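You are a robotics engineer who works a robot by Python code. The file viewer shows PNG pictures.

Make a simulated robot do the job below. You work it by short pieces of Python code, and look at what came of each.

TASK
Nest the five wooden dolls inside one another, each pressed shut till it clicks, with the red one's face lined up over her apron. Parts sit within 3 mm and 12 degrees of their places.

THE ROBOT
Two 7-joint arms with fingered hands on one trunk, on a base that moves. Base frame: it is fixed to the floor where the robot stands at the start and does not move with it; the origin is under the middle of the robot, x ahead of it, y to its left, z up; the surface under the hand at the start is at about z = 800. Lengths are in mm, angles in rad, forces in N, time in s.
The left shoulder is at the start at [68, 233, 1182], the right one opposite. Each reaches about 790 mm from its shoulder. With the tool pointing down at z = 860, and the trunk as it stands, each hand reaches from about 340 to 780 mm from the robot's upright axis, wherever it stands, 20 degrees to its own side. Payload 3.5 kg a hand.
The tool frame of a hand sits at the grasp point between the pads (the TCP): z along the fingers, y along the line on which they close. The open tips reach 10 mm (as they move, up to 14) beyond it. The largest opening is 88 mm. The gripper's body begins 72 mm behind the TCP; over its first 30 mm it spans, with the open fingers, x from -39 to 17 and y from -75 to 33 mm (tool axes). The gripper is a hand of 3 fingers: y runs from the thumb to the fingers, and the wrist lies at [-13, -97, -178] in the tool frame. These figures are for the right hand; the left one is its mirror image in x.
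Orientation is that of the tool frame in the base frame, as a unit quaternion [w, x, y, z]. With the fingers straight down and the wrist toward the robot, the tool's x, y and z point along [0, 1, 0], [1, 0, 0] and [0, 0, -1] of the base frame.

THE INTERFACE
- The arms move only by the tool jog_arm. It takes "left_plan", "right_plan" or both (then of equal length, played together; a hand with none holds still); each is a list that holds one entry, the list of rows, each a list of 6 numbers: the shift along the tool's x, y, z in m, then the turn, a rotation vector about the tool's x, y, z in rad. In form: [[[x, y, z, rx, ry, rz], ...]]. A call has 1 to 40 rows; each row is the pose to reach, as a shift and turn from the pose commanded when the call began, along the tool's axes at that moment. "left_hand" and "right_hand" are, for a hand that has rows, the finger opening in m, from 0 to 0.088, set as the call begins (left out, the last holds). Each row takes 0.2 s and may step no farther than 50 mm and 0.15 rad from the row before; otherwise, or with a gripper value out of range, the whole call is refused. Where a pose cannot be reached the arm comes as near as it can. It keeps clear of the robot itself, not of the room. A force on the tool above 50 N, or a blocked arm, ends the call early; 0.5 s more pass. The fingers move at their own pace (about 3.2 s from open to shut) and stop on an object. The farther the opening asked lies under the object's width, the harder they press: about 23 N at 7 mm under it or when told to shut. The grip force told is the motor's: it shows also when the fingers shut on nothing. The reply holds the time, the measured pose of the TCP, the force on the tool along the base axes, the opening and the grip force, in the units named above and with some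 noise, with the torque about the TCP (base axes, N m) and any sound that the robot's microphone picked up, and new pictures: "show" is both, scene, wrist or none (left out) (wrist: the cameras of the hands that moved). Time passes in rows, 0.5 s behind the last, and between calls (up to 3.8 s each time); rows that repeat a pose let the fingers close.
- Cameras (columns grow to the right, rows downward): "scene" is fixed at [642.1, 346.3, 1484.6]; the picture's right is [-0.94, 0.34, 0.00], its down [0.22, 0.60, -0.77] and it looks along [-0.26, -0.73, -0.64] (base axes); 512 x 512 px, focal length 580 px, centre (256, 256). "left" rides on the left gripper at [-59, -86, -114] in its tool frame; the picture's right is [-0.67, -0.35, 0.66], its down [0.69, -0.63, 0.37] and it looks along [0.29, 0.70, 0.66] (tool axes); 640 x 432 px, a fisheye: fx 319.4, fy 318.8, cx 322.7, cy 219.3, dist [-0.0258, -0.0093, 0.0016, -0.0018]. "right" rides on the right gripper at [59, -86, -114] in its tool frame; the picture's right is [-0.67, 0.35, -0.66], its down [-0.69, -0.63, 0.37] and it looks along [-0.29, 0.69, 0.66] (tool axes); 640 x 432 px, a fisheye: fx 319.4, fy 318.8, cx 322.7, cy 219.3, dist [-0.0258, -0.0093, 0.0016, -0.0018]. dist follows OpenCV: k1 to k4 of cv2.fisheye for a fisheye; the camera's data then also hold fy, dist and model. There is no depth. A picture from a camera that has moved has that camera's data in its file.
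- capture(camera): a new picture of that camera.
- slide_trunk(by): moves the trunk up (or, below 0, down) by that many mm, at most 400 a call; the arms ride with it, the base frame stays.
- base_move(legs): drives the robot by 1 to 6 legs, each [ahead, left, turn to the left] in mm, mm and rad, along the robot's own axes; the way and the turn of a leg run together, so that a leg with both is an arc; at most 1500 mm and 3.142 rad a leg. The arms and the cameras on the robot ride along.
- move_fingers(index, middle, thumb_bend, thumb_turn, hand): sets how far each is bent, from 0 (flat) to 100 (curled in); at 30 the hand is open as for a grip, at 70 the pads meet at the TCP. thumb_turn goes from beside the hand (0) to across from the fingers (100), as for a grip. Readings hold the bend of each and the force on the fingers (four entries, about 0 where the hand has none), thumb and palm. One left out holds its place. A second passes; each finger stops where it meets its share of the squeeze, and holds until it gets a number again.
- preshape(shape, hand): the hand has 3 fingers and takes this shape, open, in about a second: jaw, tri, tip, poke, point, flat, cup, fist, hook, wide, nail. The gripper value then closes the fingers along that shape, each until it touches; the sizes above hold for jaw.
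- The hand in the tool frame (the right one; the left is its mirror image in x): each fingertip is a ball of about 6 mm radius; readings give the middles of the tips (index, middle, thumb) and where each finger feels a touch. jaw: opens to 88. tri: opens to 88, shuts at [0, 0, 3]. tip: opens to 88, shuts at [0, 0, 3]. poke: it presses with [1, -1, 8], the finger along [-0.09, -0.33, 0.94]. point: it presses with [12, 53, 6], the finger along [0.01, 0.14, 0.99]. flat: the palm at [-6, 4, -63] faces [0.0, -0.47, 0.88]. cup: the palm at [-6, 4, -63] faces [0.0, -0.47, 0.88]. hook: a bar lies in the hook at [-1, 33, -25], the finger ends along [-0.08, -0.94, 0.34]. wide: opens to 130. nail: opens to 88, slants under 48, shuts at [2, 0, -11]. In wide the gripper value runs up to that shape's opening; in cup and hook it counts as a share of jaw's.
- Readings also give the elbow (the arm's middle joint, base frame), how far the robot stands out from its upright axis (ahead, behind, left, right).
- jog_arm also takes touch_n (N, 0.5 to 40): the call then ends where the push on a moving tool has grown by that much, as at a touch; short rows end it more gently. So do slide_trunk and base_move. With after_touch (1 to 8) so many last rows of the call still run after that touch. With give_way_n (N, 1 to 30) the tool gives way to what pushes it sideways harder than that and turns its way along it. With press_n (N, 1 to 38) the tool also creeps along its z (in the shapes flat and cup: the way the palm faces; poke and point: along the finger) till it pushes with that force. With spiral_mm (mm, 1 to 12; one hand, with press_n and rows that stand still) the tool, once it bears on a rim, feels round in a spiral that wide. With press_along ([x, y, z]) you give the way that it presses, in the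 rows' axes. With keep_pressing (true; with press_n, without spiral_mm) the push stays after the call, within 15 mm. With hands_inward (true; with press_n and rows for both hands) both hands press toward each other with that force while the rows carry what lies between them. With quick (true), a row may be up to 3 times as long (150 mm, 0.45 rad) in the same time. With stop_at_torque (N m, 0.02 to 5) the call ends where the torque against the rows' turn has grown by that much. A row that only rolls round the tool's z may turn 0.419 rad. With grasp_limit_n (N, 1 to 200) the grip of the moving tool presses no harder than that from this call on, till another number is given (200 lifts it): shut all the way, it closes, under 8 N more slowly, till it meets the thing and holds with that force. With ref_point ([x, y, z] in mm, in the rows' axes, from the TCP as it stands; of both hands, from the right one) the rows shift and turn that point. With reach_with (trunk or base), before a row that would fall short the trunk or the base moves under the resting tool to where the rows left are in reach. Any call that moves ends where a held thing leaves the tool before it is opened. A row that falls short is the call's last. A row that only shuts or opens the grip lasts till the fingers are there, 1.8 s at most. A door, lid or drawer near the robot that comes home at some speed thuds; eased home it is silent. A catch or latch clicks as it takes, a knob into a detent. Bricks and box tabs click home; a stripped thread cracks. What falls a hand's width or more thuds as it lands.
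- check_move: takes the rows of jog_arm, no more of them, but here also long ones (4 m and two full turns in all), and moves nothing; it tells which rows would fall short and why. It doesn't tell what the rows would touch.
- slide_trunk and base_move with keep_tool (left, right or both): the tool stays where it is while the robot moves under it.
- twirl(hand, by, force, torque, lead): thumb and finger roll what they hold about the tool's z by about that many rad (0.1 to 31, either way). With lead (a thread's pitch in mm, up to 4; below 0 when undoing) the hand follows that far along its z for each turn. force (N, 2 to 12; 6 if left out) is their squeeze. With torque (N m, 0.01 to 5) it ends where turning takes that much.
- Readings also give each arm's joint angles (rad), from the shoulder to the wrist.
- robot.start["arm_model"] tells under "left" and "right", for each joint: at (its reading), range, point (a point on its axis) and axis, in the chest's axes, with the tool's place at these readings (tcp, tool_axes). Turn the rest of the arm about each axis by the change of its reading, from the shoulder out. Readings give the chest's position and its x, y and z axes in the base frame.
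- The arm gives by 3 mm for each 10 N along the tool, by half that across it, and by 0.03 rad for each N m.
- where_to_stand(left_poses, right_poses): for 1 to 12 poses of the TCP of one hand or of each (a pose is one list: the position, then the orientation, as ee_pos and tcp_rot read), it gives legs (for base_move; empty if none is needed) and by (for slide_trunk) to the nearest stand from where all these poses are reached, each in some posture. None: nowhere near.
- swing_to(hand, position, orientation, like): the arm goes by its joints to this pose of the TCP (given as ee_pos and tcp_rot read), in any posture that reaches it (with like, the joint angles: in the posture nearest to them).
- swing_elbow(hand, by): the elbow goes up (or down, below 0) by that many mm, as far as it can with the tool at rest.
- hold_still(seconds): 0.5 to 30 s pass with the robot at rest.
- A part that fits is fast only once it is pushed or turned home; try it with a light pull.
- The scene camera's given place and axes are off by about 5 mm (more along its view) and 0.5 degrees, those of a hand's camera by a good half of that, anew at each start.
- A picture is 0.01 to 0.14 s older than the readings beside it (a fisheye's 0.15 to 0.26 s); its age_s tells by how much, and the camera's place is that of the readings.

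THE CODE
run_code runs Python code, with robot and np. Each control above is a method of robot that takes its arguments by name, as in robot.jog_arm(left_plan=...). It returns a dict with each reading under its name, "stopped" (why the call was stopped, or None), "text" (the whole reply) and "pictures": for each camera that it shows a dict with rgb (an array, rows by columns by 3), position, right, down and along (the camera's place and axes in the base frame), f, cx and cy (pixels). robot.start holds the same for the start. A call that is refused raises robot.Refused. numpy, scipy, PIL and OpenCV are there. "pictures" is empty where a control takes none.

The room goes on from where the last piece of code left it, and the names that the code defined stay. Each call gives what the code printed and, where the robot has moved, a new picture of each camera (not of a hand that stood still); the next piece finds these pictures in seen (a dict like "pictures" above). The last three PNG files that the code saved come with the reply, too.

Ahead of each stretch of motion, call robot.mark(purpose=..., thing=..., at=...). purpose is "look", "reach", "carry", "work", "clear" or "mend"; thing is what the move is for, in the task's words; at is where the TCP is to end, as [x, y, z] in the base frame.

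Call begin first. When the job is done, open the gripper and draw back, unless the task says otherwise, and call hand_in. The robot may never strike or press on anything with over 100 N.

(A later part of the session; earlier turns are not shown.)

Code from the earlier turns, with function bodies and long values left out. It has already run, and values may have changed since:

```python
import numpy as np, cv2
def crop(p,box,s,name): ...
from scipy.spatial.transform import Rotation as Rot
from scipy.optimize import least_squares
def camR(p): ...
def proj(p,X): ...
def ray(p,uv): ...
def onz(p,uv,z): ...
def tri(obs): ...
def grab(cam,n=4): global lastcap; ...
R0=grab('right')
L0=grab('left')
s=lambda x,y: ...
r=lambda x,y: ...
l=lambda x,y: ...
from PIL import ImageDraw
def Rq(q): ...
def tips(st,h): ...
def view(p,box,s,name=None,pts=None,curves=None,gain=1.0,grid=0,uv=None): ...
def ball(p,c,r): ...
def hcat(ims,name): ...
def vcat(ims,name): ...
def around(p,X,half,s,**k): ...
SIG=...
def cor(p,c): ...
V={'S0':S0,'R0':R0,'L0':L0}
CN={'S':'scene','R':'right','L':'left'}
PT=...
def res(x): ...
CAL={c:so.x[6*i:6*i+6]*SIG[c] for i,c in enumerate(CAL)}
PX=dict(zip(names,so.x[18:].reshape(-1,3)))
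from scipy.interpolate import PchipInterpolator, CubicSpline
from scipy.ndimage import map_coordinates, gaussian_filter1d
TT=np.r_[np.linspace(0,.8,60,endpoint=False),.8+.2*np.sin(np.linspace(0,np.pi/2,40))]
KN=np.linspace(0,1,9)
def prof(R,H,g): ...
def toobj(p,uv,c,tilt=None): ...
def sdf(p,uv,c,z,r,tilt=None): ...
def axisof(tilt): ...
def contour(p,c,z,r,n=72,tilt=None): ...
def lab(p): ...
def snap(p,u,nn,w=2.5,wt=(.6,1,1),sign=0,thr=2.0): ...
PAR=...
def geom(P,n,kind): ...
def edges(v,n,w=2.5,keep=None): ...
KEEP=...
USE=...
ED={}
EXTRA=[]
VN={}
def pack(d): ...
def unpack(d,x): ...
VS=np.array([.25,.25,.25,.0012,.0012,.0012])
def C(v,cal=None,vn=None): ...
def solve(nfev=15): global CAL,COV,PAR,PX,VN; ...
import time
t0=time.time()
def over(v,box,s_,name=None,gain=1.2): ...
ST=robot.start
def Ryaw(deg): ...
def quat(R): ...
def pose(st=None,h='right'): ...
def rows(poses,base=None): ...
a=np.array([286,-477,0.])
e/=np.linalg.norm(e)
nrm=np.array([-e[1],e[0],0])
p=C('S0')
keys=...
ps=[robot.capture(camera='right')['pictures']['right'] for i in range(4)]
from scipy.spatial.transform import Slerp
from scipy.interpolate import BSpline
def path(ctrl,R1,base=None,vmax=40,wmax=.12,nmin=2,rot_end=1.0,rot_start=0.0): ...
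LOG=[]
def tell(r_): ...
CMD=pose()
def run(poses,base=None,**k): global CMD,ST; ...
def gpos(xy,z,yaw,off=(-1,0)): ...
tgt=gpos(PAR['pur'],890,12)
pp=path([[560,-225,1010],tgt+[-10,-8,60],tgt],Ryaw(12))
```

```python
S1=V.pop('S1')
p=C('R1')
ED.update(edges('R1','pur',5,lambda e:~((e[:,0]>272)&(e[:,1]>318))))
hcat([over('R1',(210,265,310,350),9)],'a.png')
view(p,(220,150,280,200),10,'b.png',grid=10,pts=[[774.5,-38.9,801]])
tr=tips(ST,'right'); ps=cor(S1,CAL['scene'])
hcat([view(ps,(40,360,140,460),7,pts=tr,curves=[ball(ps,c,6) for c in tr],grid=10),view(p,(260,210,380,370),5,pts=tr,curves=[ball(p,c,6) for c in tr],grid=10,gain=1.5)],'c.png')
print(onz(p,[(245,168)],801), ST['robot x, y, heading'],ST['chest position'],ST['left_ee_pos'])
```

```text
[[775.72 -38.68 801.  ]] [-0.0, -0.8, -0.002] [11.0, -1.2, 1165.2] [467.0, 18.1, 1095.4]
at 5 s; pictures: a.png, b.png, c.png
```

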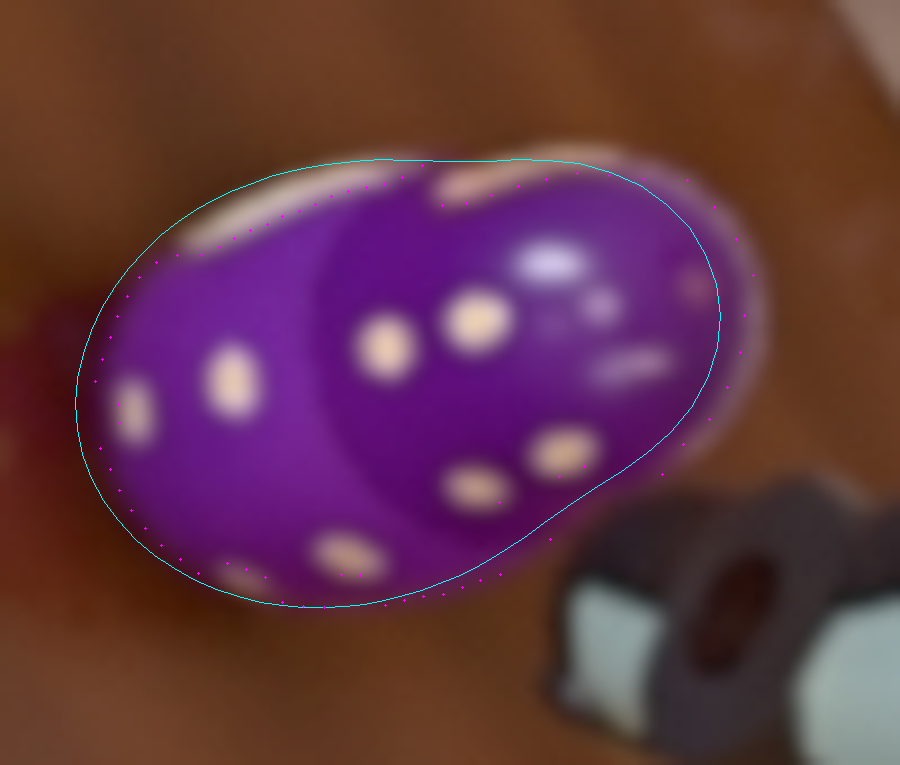

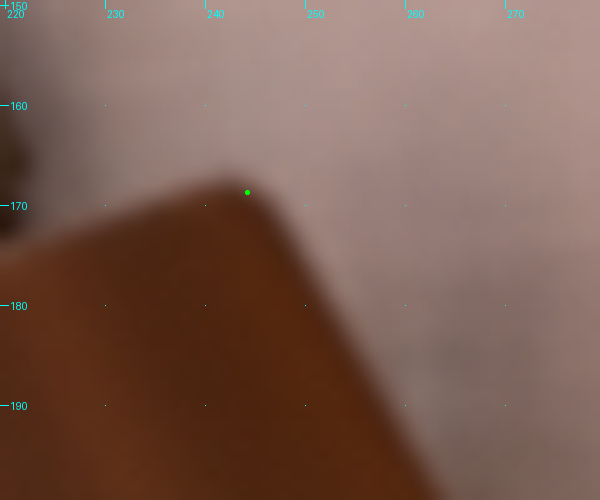

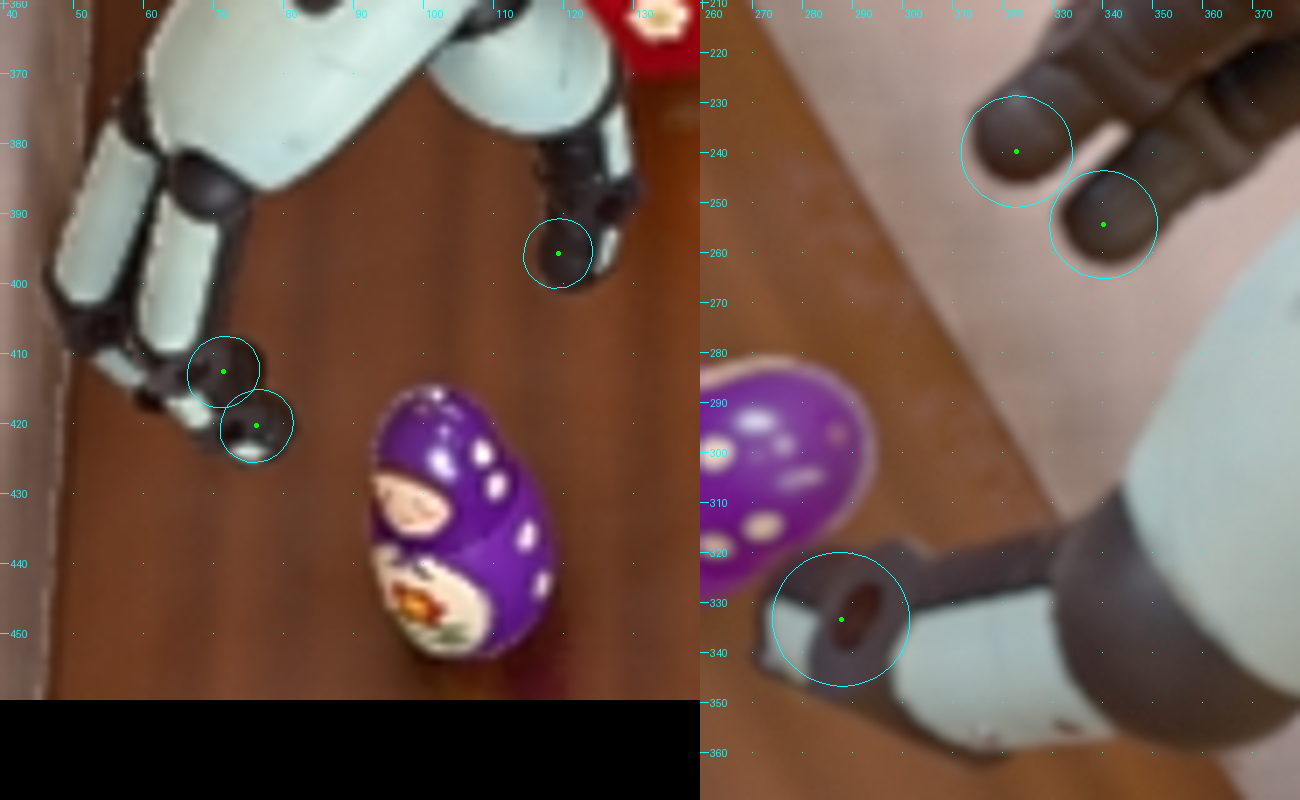

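```python
_snap=snap
def snap(p,u,nn,w=2.5,wt=(.6,1,1),sign=0,thr=2.0,outer=False):
    if not outer: return _snap(p,u,nn,w,wt,sign,thr)
    L=lab(p); ts=np.arange(-w-1,w+1.01,.125); q=u[:,None]+nn[:,None]*ts[None,:,None]
    v=np.stack([map_coordinates(L[...,k],[q[...,1],q[...,0]],order=3,mode='nearest') for k in range(3)],-1)
    m=np.linalg.norm(gaussian_filter1d(v,5,axis=1,order=1)*8,axis=2)
    pk=(m>np.roll(m,1,1))&(m>=np.roll(m,-1,1))&(np.abs(ts)<w)[None]&(m>np.maximum(.3*m.max(1,keepdims=True),3))
    i=len(ts)-1-pk[:,::-1].argmax(1); ok=pk.any(1)&(u[:,0]>w+2)&(u[:,1]>w+2)&(u[:,0]<L.shape[1]-3-w)&(u[:,1]<L.shape[0]-3-w)
    return q[np.arange(len(i)),i],ok
def edges(v,n,w=2.5,keep=None):
    p=C(v); out={}
    for kind in (['sil'] if n[0]!='B' else ['in','out','sh']):
        c,z,r_=geom(PAR,n,kind); u,nn=contour(p,c,z,r_)
        if kind=='sil': e,ok=snap(p,u,nn,w,outer=v[0]!='S')
        else:
            X=onz(p,u,c[2]+np.max(z))[:,:2]-c[:2]; tc=(p['position']-c)[:2]; cs=X@tc/np.linalg.norm(tc)/np.linalg.norm(X,axis=1)
            if kind=='in': e,ok=snap(p,u,nn,w,sign=1,thr=1.5); ok&=cs>-.3
            if kind=='out': e,ok=snap(p,u,nn,w,sign=-1); ok&=cs<.1
            if kind=='sh': e,ok=snap(p,u,nn,w); ok&=cs>.1
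        if keep is not None: ok&=keep(e)
        out[(v,n,kind)]=e[ok]
    return out
z9=lambda x,y:(210+x/9-.5,265+y/9-.5)
PT['p1']['R1']=z9(349,555); PT['p2']['R1']=z9(476,488)
PT['p3']=dict(R1=z9(563,453),L0=(451,141.6),R0=(197.3,32))
PT['p4']=dict(R1=z9(477,320),S0=(108.5,424.2))
PT['p5']=dict(R1=z9(386,347),S0=(110.4,428.7),L0=(448.4,149.6))
PT['p6']=dict(R1=z9(232,382),S0=(114.7,435.8),L0=(452.2,157))
PT['p7']=dict(R1=z9(134,411),S0=(117,443),L0=(455.6,162.7))
def newpts():
    for n in PT:
        if n not in PX: PX[n]=tri([(C(v),np.array(u)) for v,u in PT[n].items()])[0]
newpts()
def tcp_of(p):
    """tool pose from the nominal camera pose of a right-hand picture"""
    R=camR(cor(p,np.zeros(6))).T@MR; return np.asarray(p['position'])-R@MP,R
ms=[(camR(q)@pose(s_)[1],pose(s_)[1].T@(q['position']-pose(s_)[0])) for q,s_ in ((R0,robot.start),(V['R1'],ST))]
print(ms)
MR=np.mean([m[0] for m in ms],0); u_,_,vt=np.linalg.svd(MR); MR=u_@vt; MP=np.mean([m[1] for m in ms],0)
KNOWN=[('R1',tr[0],(323.3,236.8),1.3),('R1',tr[1],(341.2,252.7),1.3),('S0',tr[0],(76.2,420.3),.8),('S0',tr[2],(120.2,396),.8)]
APEX=[('R1','pur',z9(694,287)),('R0','Tred',(260.8,84.2)),('L0','Tred',(533.8,65.7)),('R0','Tgreen',(53,110.4)),('L0','Tgreen',(612,253.6))]
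EXTRA=[lambda P,cs:np.concatenate([(proj(cs[v],X)[0]-u)/sg for v,X,u,sg in KNOWN]),
       lambda P,cs:np.concatenate([(proj(cs[v],[P[n][0],P[n][1],P['zt'][0]+P[n][3]])[0]-u)/.4 for v,n,u in APEX])]
ED.pop(('R1','pur','sil')); print(solve(6))
KEEP[('R1','pur')]=lambda e:~((e[:,0]>270)&(e[:,1]>316)); USE.append(('R1','pur'))
for w in (3,2):
    for v,n in USE:
        if n[0]!='B': ED.update(edges(v,n,w,KEEP.get((v,n))))
    print(solve(8))
for k in PAR: print(k,PAR[k],COV[k])
print({c:CAL[c]/SIG[c] for c in CAL}); print(CAL['right'][:3],COV['cright']*SIG['right'])
for n in PX:
    if n[0]=='p': print(n,np.hypot(*(PX[n][:2]-PAR['pur'][:2])).round(1),PX[n][2]-PAR['zt'])
print(np.c_[prof(*PAR['pur'][2:],PAR['gp'])][:70:4].T)
over('R1',(210,265,310,350),9,'a.png')
```

```text
[(array([[-0.67,  0.35, -0.66],
       [-0.69, -0.63,  0.36],
       [-0.29,  0.69,  0.66]]), array([  60.18,  -86.37, -114.13])), (array([[-0.67,  0.35, -0.66],
       [-0.69, -0.63,  0.37],
       [-0.28,  0.69,  0.66]]), array([  59.54,  -85.48, -113.59]))]
132.33176514774968
164.07637063508736
147.1100140844483
zt [801.06] [0.94]
g [0.98 0.93 0.83 0.76 0.75 0.74 0.68 0.67] [0.01 0.01 0.01 0.01 0.01 0.01 0.01 0.06]
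Tred [ 616.62 -277.03   41.92  106.52] [0.72 0.67 0.15 0.53]
Tblue [ 629.79 -457.72   35.35   89.8 ] [0.89 0.9  0.14 0.71]
Tgreen [ 402.1  -155.2    28.83   73.14] [0.69 0.66 0.11 0.63]
Tyel [ 377.35 -254.99   22.36   58.08] [0.77 0.71 0.1  1.11]
pur [ 685.06 -122.85   11.79   62.55] [0.66 0.57 0.38 0.57]
gp [1.24 1.35 1.35 1.27 1.12 1.07 1.13 1.23] [0.04 0.04 0.04 0.04 0.05 0.04 0.05 0.1 ]
Bred [ 389.87 -394.89   36.42   67.45] [0.83 0.77 0.14 0.51]
Bblue [ 497.56 -260.46   29.7    57.39] [0.69 0.64 0.12 0.37]
Bgreen [519.2  -87.58  23.25  47.49] [0.62 0.58 0.12 0.44]
Byel [403.04 -67.46  16.54  38.1 ] [0.67 0.65 0.12 0.48]
lip [2.88 5.99] [0.21 0.24]
{'scene': array([-1.21,  1.03, -0.62,  0.39, -0.08, -0.5 ]), 'right': array([-0.72, -0.08,  0.32, -0.44, -0.95, -0.73]), 'left': array([ 1.35, -0.49, -1.39, -0.47, -0.89,  0.09])}
[-1.74 -0.19  1.14] [0.59 0.65 1.06 0.   0.   0.  ]
p1 14.7 [28.76]
p2 11.4 [43.53]
p3 10.3 [53.31]
p4 10.0 [53.21]
p5 10.9 [43.58]
p6 14.7 [29.04]
p7 15.0 [13.33]
[[ 0.    3.34  6.67 10.01 13.34 16.68 20.02 23.35 26.69 30.03 33.36 36.7  40.03 43.37 46.71 50.04 52.05 54.  ]
 [11.79 13.24 14.35 15.14 15.66 15.94 16.01 15.89 15.6  15.09 14.33 13.43 12.62 12.   11.51 11.02 10.64 10.14]]
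at 5 s; pictures: a.png
```

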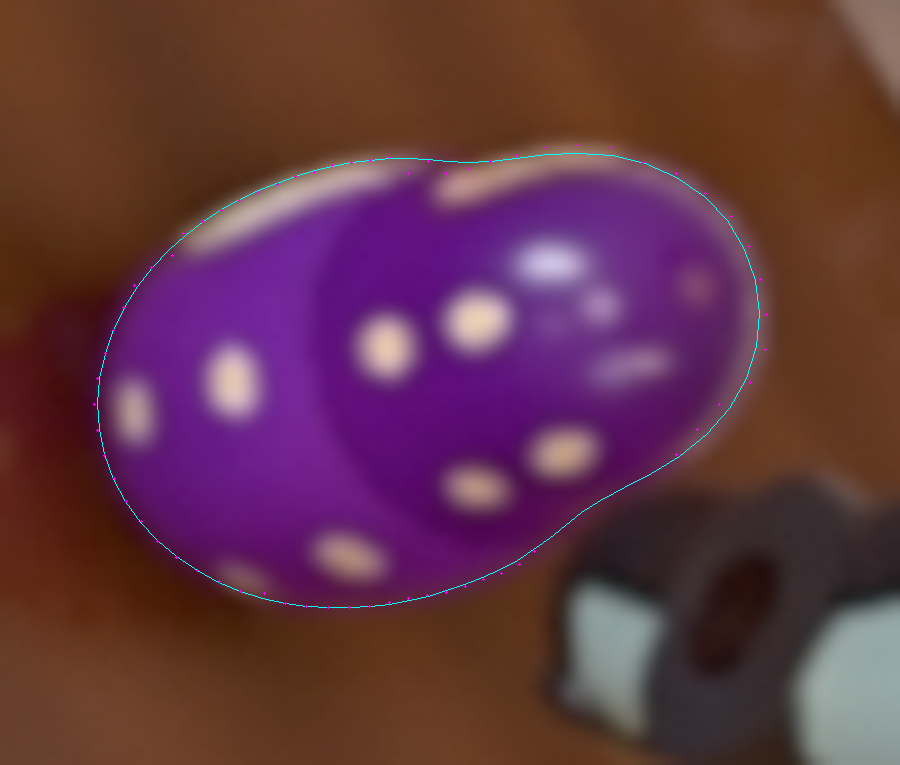

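```python
MS=list(ms); MP=np.array([59.3,-86.,-114.1])
NOW=tcp_of(V['R1'])
def sync():
    global NOW,MR,MP
    q=robot.capture(camera='right')['pictures']['right']; p_,R_=pose(ST)
    MS.append((camR(q)@R_,R_.T@(q['position']-p_)))
    u_,_,vt=np.linalg.svd(np.mean([m[0] for m in MS],0)); MR=u_@vt
    MP=np.clip(np.mean([m[1] for m in MS],0),[58.6,-86.4,-114.4],[59.4,-85.6,-113.6])
    NOW=tcp_of(q); print('   NOW',NOW[0],Rot.from_matrix(NOW[1]@Ryaw(0).T).as_euler('zyx',degrees=True))
def go(ctrl,R1,vmax=40,wmax=.12,nmin=2,rot_end=1.0,rot_start=0.,**k):
    if np.isscalar(R1): R1=Ryaw(R1)
    pp=path(ctrl,R1,NOW,vmax,wmax,nmin,rot_end,rot_start); print('rows',len(pp),'to',pp[-1][0]); r_=run(pp,NOW,**k); sync(); return r_
def still(n=1,**k):
    global ST
    r_=robot.jog_arm(right_plan=[[[0.]*6]*n],**k); ST=r_; LOG.append(r_); tell(r_); sync(); return r_
tgt=gpos(PAR['pur'],851,12,(-1.5,-1))
robot.mark(purpose='reach',thing='purple doll',at=tgt.tolist())
go([tgt+[0,0,18],tgt],12,vmax=15)
R2=grab('right',1)
p=cor(R2,CAL['right']); u,_=contour(p,*geom(PAR,'pur','sil'))
view(p,(240,200,380,370),6,'a.png',uv=u,gain=1.3)
print(NOW[1].T@(np.r_[PAR['pur'][:2],848]-NOW[0]))
```

```text
rows 5 to [ 685.72 -121.18  851.  ]
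t 6.5 stop None pos [ 683.7 -120.7  851.4] yaw,ty,tx [12.18  0.21  0.47] F [-0.3, 0.5, -0.7] M [0.03, 0.03, 0.0]
   open 45.3 grip 0.0 ff [0.0, 0.0, 0.0, 0.0, 0.0, 0.1] tips [[4.5, 27.7, 3.6], [-9.1, 29.0, 3.5], [-0.5, -29.5, 1.8]] elbow [336.2, -294.4, 1051.8]
   > right joints allow a turn about the tool's z of: [1.047, -0.698]
   NOW [ 683.26 -122.2   851.42] [12.14  0.32  0.43]
[-1.05  1.63  3.4 ]
at 7 s; pictures: scene, right, a.png
```

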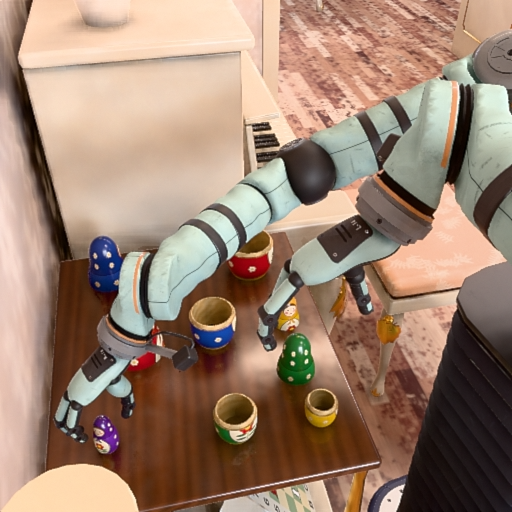

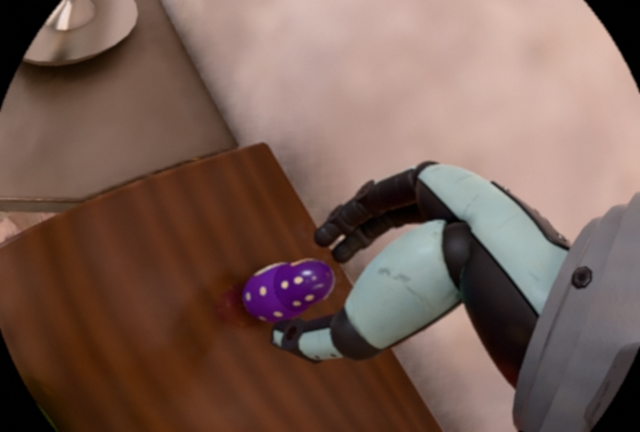

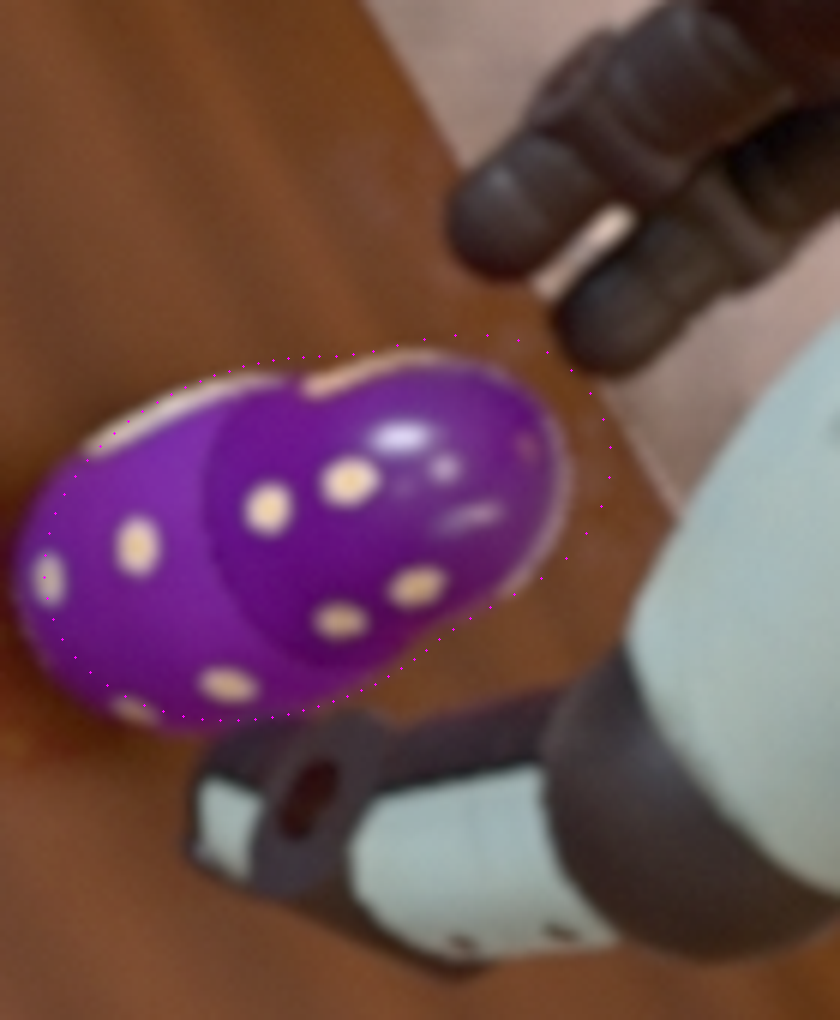

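```python
print(tcp_of(seen['right'])[0],seen['right']['age_s'],R2['age_s'],tcp_of(V['R1'])[0])
R2b=grab('right',3); print(tcp_of(R2b)[0],lastcap.keys(),lastcap.get('time'))
print([m[1] for m in MS])
ims=[]
for q in (seen['right'],R2b):
    p=cor(q,CAL['right']); u,_=contour(p,*geom(PAR,'pur','sil')); ims.append(view(p,(235,240,350,340),6,uv=u,gain=1.3))
hcat(ims,'a.png')
print(ST['text'])
```

```text
[ 683.26 -122.2   851.42] 0.212 0.212 [ 684.92 -118.57  891.77]
[ 683.26 -122.2   851.42] dict_keys(['stopped', 'text', 'taken', 'pictures']) None
[array([  60.18,  -86.37, -114.13]), array([  59.54,  -85.48, -113.59]), array([  57.92,  -86.66, -114.13])]
time: 6.5
left_ee_pos: [467.1, 18.1, 1095.4]
left_tcp_rot: [-0.002, 0.707, 0.708, 0.0]
left_wrist_force: [-0.6, 0.0, 0.5]
left_moment: [-0.04, 0.03, 0.01]
left_opening: 87.6
left_gripper_force: 0.1
left_shape: jaw
left_bend: [30.0, 30.0, 30.0, 97.0]
left_finger forces: [0.0, 0.0, 0.0, 0.1, 0.0, 0.1]
left_fingertips: [[-5.1, 49.3, 1.6], [8.8, 49.7, 3.3], [-0.1, -50.2, 1.6]]
left_joint angles: [1.805, 0.764, -1.192, 1.974, 1.855, -2.007, 2.239]
left_elbow: [348.7, 316.6, 1251.9]
right_ee_pos: [683.7, -120.7, 851.4]
right_tcp_rot: [-0.004, 0.628, 0.778, 0.002]
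right_wrist_force: [-0.3, 0.5, -0.7]
right_moment: [0.03, 0.03, 0.0]
right_opening: 45.3
right_gripper_force: 0.0
right_shape: jaw
right_bend: [50.0, 49.0, 50.0, 100.0]
right_finger forces: [0.0, 0.0, 0.0, 0.0, 0.0, 0.1]
right_fingertips: [[4.5, 27.7, 3.6], [-9.1, 29.0, 3.5], [-0.5, -29.5, 1.8]]
right_joint angles: [1.175, 0.471, -0.848, 0.965, 1.079, -1.124, 0.78]
right_elbow: [336.2, -294.4, 1051.8]
right joints allow a turn about the tool's z of: [1.047, -0.698]
trunk travel left (down, up): [-241.0, 213.0]
robot x, y, heading: [-0.0, -0.8, -0.002]
stands out: [743.0, 230.0, 371.0, 371.0]
chest position: [11.1, -1.1, 1165.2]
chest axes: [[0.9922, 0.0, -0.1246], [0.0, 1.0, 0.0002], [0.1246, -0.0002, 0.9922]]
at 7 s; pictures: a.png
```

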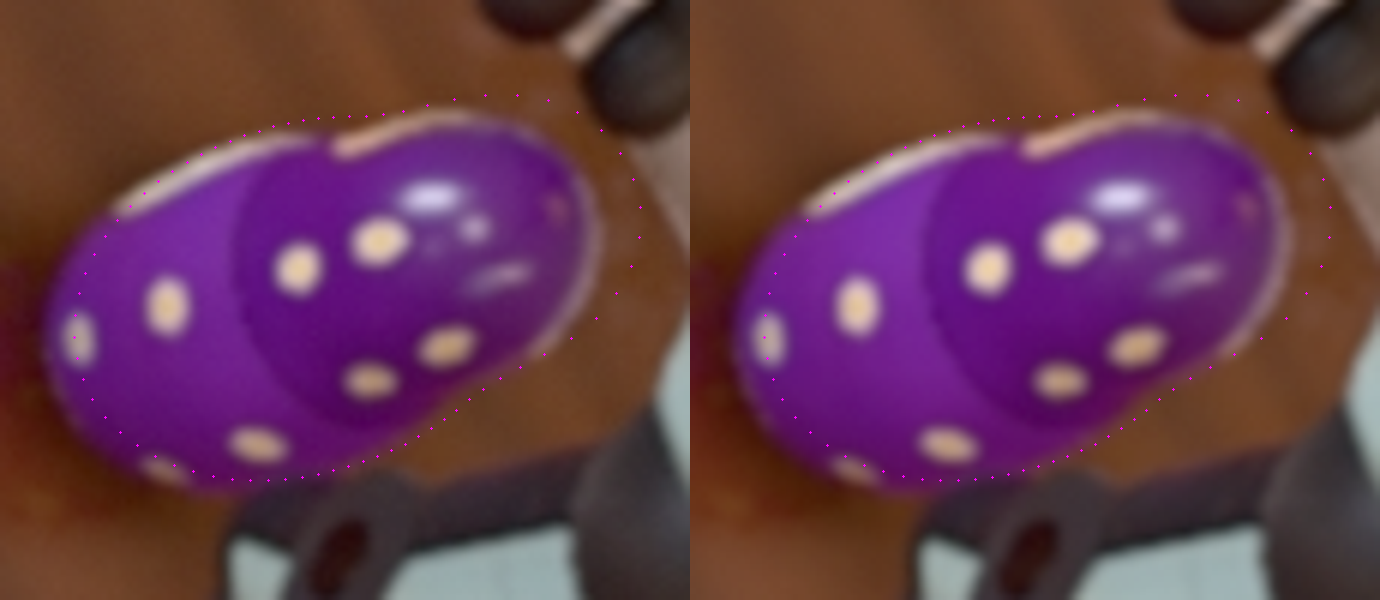

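```python
MP=np.array([59.2,-86.1,-114.1])
def ypr(R): return Rot.from_matrix(R@Ryaw(0).T).as_euler('zyx',degrees=True)
def sync():
    global NOW,MR,PIC
    q=robot.capture(camera='right')['pictures']['right']; PIC=q; p_,R_=pose(ST)
    MS.append((camR(q)@R_,R_.T@(q['position']-p_)))
    u_,_,vt=np.linalg.svd(np.mean([m[0] for m in MS],0)); MR=u_@vt
    c=tcp_of(q); print('   cam-tcp',c[0],ypr(c[1]),'age',q['age_s'],'left',ST['left_ee_pos'],ST['left_tcp_rot'])
    NOW=((c[0]+p_)/2,Rot.from_matrix([c[1],R_]).mean().as_matrix())
def raw(rw,**k):
    global ST
    r_=robot.jog_arm(right_plan=[[list(map(float,x)) for x in rw]],**k); ST=r_; LOG.append(r_); tell(r_); sync(); return r_
raw([[0,.0018,0,0,0,0]]*5,right_hand=0.0,grasp_limit_n=10)
V['R3']=grab('right',3)
p=C('R3'); u,_=contour(p,*geom(PAR,'pur','sil')); tr=tips(ST,'right')
ps=cor(grab('scene',2),CAL['scene']); us,_=contour(ps,*geom(PAR,'pur','sil'))
hcat([view(p,(235,225,360,345),6,uv=u,gain=1.3,pts=tr),view(ps,(65,390,135,460),10,uv=us,pts=tr)],'a.png')
```

```text
t 8.0 stop None pos [ 686.1 -120.8  850.8] yaw,ty,tx [12.18  0.18  0.14] F [0.8, 0.8, 0.4] M [-0.03, -0.01, 0.02]
   open 16.2 grip 3.3 ff [0.8, 1.1, 0.0, 0.1, 1.7, 0.0] tips [[4.4, 13.6, 2.6], [-8.7, 11.6, 4.1], [0.4, -16.4, 3.6]] elbow [338.5, -292.3, 1051.6]
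   > left_mean force: [0.07, -0.16, 0.3]
   > right_mean force: [0.4, 0.0, -0.05]
   > right_touch: [[3.3, 8.4, 3.5], [-6.1, 7.9, 4.3], [-0.3, -12.2, 2.9]]
   > right joints allow a turn about the tool's z of: [1.047, -0.698]
   cam-tcp [ 687.03 -121.87  851.79] [12.12  0.19  0.26] age 0.202 left [467.0, 18.1, 1095.4] [-0.002, 0.707, 0.708, 0.0]
at 8 s; pictures: scene, right, a.png
```

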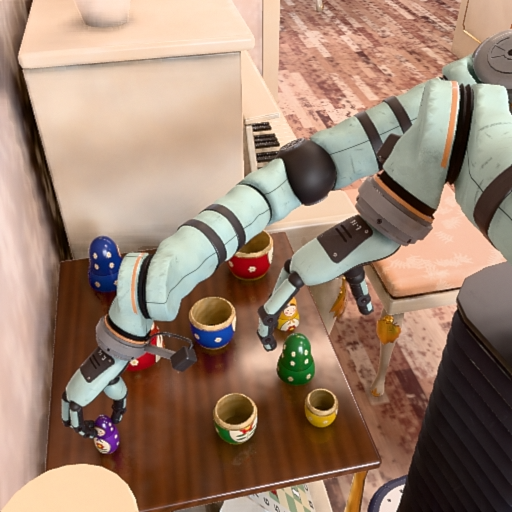

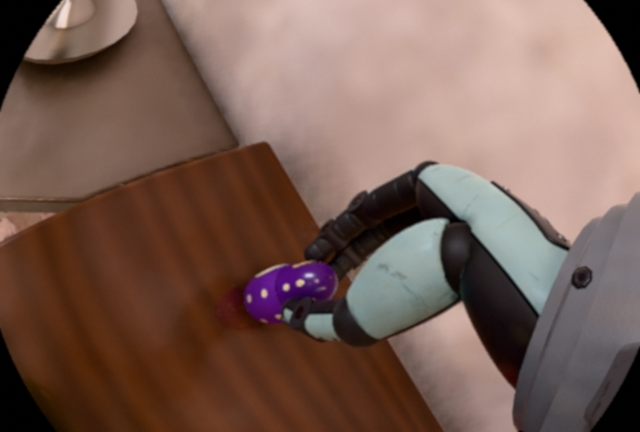

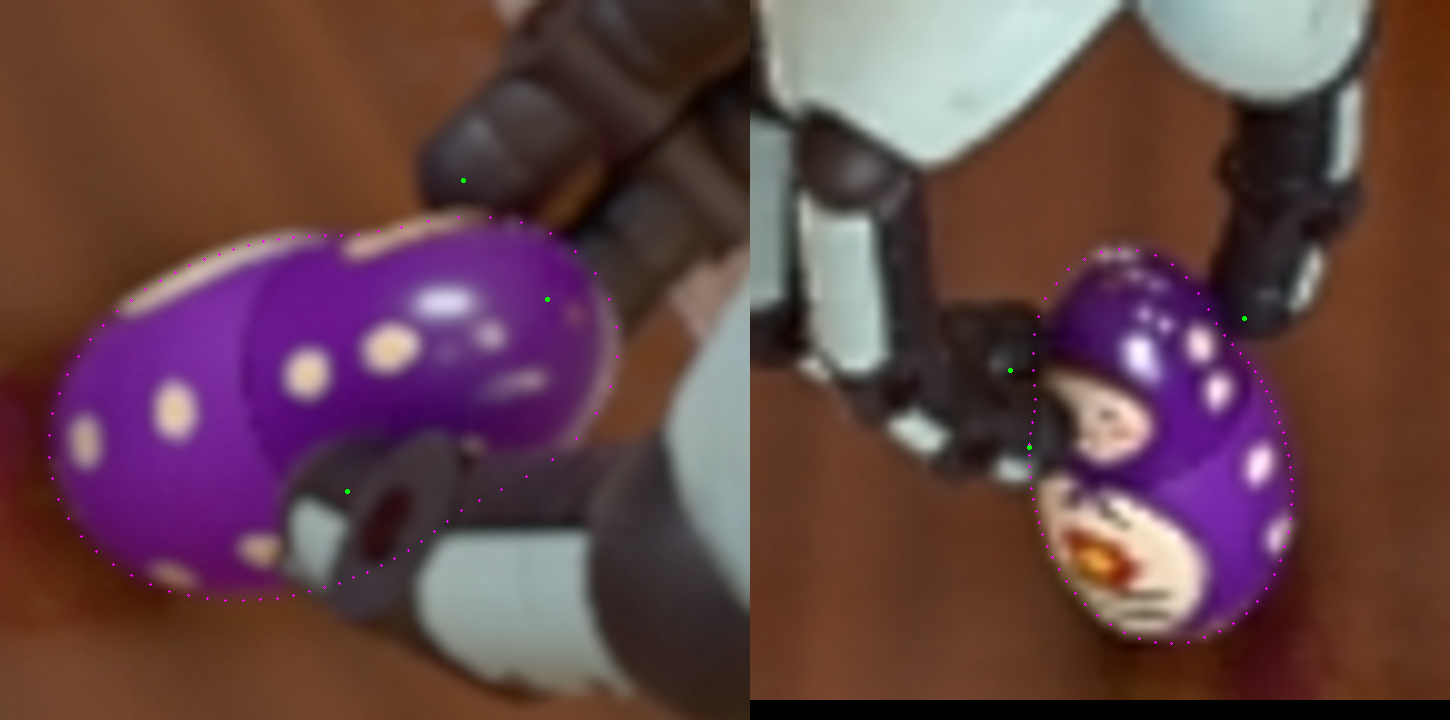

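```python
def fix(p,st):
    q=dict(p); t,R=pose(st); q['position']=t+R@MP; q['right'],q['down'],q['along']=MRF@R.T; q['tcp']=(t,R); return q
MRF=MR.copy()
V['R0']=fix(R0,robot.start); V['R1']=fix(V['R1'],LOG[0]); V['R3']=fix(V['R3'],LOG[2])
def blob(p,uv,rad=4):
    L=lab(p)[...,0]; u=np.array(uv,float)
    for i in range(4):
        x0,y0=np.round(u).astype(int); k=int(rad)+1; ys,xs=np.mgrid[y0-k:y0+k+1,x0-k:x0+k+1]; a=L[ys,xs]; m=np.hypot(xs-u[0],ys-u[1])<=rad
        w=np.maximum(a-(a[m].max()+a[m].min())/2,0)*m; u=np.array([(w*xs).sum(),(w*ys).sum()])/w.sum()
    return u
for n in ('p4','p5','p6','p7'):
    u=proj(C('R3'),PX[n])[0]; PT[n]['R3']=blob(V['R3'],u,6); print(n,u,PT[n]['R3'])
def circ(t):
    t=np.array(t); s_=np.linalg.solve(np.c_[2*t[:,:2],np.ones(3)],(t[:,:2]**2).sum(1)); return np.r_[s_[:2],t[:,2].mean()],np.sqrt(s_[2]+s_[0]**2+s_[1]**2)
cc,rr=circ(ST['right_touch']); print(cc,rr); t,R=pose(); FELT=[('pur',(t+R@cc)[:2])]; print(FELT)
EXTRA.append(lambda P,cs:np.concatenate([(P[n][:2]-c)/.7 for n,c in FELT]))
VS=np.array([.4,.4,.4,.0015,.0015,.0015])
print(solve(8))
for k in PAR: print(k,PAR[k])
print({c:CAL[c]/SIG[c] for c in CAL},{v:VN[v]/VS for v in VN})
def sync():
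    global NOW; NOW=pose(ST)
def path(ctrl,R1,base=None,vmax=40,wmax=.12,nmin=2,rot_end=1.0,rot_start=0.0):
    p0,Ra=base or pose(); P=np.array([p0]+[np.asarray(c,float) for c in ctrl]); k=min(2,len(P)-1)
    kn=np.r_[np.zeros(k),np.linspace(0,1,len(P)-k+1),np.ones(k)]; Q=BSpline(kn,P,k)(np.linspace(0,1,600))
    sl=np.r_[0,np.cumsum(np.linalg.norm(np.diff(Q,axis=0),axis=1))]+np.linspace(0,1e-6,600); L=sl[-1]
    ang=Rot.from_matrix(Ra.T@R1).magnitude(); n=max(nmin,int(np.ceil(2.0*L/vmax)),int(np.ceil(2.0*ang/wmax/(rot_end-rot_start))))
    from scipy.special import betainc
    t=np.arange(1,n+1)/n; u=betainc(2.2,3.7,t); S=Slerp([0,1],Rot.from_matrix([Ra,R1]))
    return [(np.array([np.interp(x*L,sl,Q[:,i]) for i in range(3)]),S(np.clip((x-rot_start)/(rot_end-rot_start),0,1)).as_matrix()) for x in u]
sync()
tgt=gpos(PAR['Byel'],899,28,cc[:2])
robot.mark(purpose='carry',thing='purple doll into the yellow bottom',at=tgt.tolist())
go([NOW[0]+[0,0,65],[540,-95,935],tgt+[0,0,35],tgt],28,vmax=42)
V['R4']=fix(grab('right',3),ST); S4=grab('scene',3)
```

```text
p4 [304.54 282.47] [299.82 282.29]
p5 [290.43 287.28] [285.71 286.67]
p6 [267.48 293.46] [263.71 292.95]
p7 [251.82 298.61] [248.8 298.1]
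[-0.89 -1.48  3.57] 10.733351276053101
[('pur', array([ 684.83, -121.97]))]
157.39037652061262
zt [801.1]
g [0.98 0.93 0.83 0.76 0.75 0.74 0.68 0.66]
Tred [ 616.62 -277.19   41.99  106.62]
Tblue [ 630.11 -458.05   35.4    89.88]
Tgreen [ 401.62 -155.6    28.86   73.38]
Tyel [ 377.   -255.63   22.39   58.39]
pur [ 684.76 -122.66   11.94   62.72]
gp [1.24 1.34 1.34 1.25 1.11 1.06 1.1  1.18]
Bred [ 389.91 -395.75   36.46   67.64]
Bblue [ 497.45 -260.85   29.74   57.46]
Bgreen [518.75 -87.65  23.27  47.58]
Byel [402.42 -67.73  16.56  38.29]
lip [2.88 6.02]
{'scene': array([-1.05,  1.06, -0.75,  0.28,  0.03, -0.22]), 'right': array([-0.42, -0.13,  0.16, -0.82, -0.7 , -0.08]), 'left': array([ 1.24, -0.57, -1.56, -0.06, -0.93,  0.31])} {'R0': array([-0.13,  0.12,  0.02,  0.01, -0.42,  0.41]), 'L0': array([ 0.21, -0.09, -0.17, -0.02, -0.35,  0.12]), 'R1': array([-2.05, -0.88,  0.31, -0.8 ,  1.06, -0.64]), 'R3': array([ 2.11,  0.74, -0.31,  0.48, -0.91,  0.2 ])}
rows 17 to [403.31 -66.25 899.  ]
t 11.7 stop None pos [402.3 -66.  900.1] yaw,ty,tx [27.64 -0.18  0.29] F [0.1, 0.7, -0.2] M [0.01, 0.01, 0.0]
   open 13.9 grip 10.9 ff [6.1, 3.6, 0.1, 0.0, 9.6, 0.0] tips [[6.1, 13.0, 3.1], [-10.0, 10.4, 4.0], [-0.2, -14.7, 2.0]] elbow [274.5, -399.4, 1025.3]
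   > right_touch: [[4.6, 10.0, 3.4], [-6.8, 8.3, 4.1], [-0.4, -11.3, 3.2]]
   > right joints allow a turn about the tool's z of: [0.698, -2.793]
at 12 s; pictures: scene, right
```

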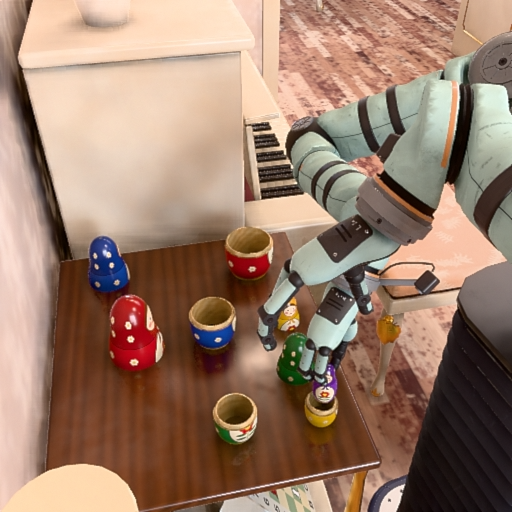

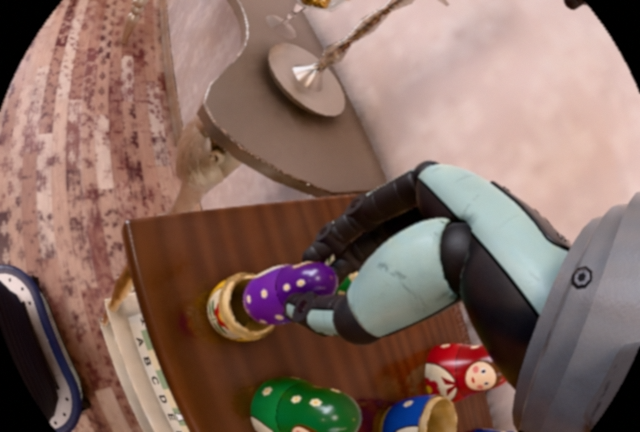

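```python
R4raw=grab('right',3); print(tcp_of(R4raw)[0],ypr(tcp_of(R4raw)[1]))
L4=grab('left',3); print(L4['position'],L0['position'])
def allcont(p,ns):
    o=[]
    for n in ns:
        for kind in (['sil'] if n[0]!='B' else ['in','sh']): o.append(contour(p,*geom(PAR,n,kind))[0])
    return np.concatenate(o)
ims=[]
for q in (V['R4'],R4raw):
    p=cor(q,CAL['right']); ims.append(view(p,(195,245,515,432),4,uv=allcont(p,['Byel','Tgreen','Tred','Bblue']),gain=1.3,pts=[PX[k] for k in ('g1','g2','g3','eyeA','eyeB','mouth')]))
vcat(ims,'a.png')
ps=cor(S4,CAL['scene']); pl=cor(L4,CAL['left'])
hcat([view(ps,(295,350,350,435),10,uv=allcont(ps,['Byel'])),view(pl,(480,230,640,380),5,uv=allcont(pl,['Byel']))],'b.png')
```

```text
[403.2  -66.91 898.81] [27.62 -0.13  0.17]
[ 380.8  -41.1 1211.4] [ 381.8  -41.2 1210.3]
at 12 s; pictures: a.png, b.png
```

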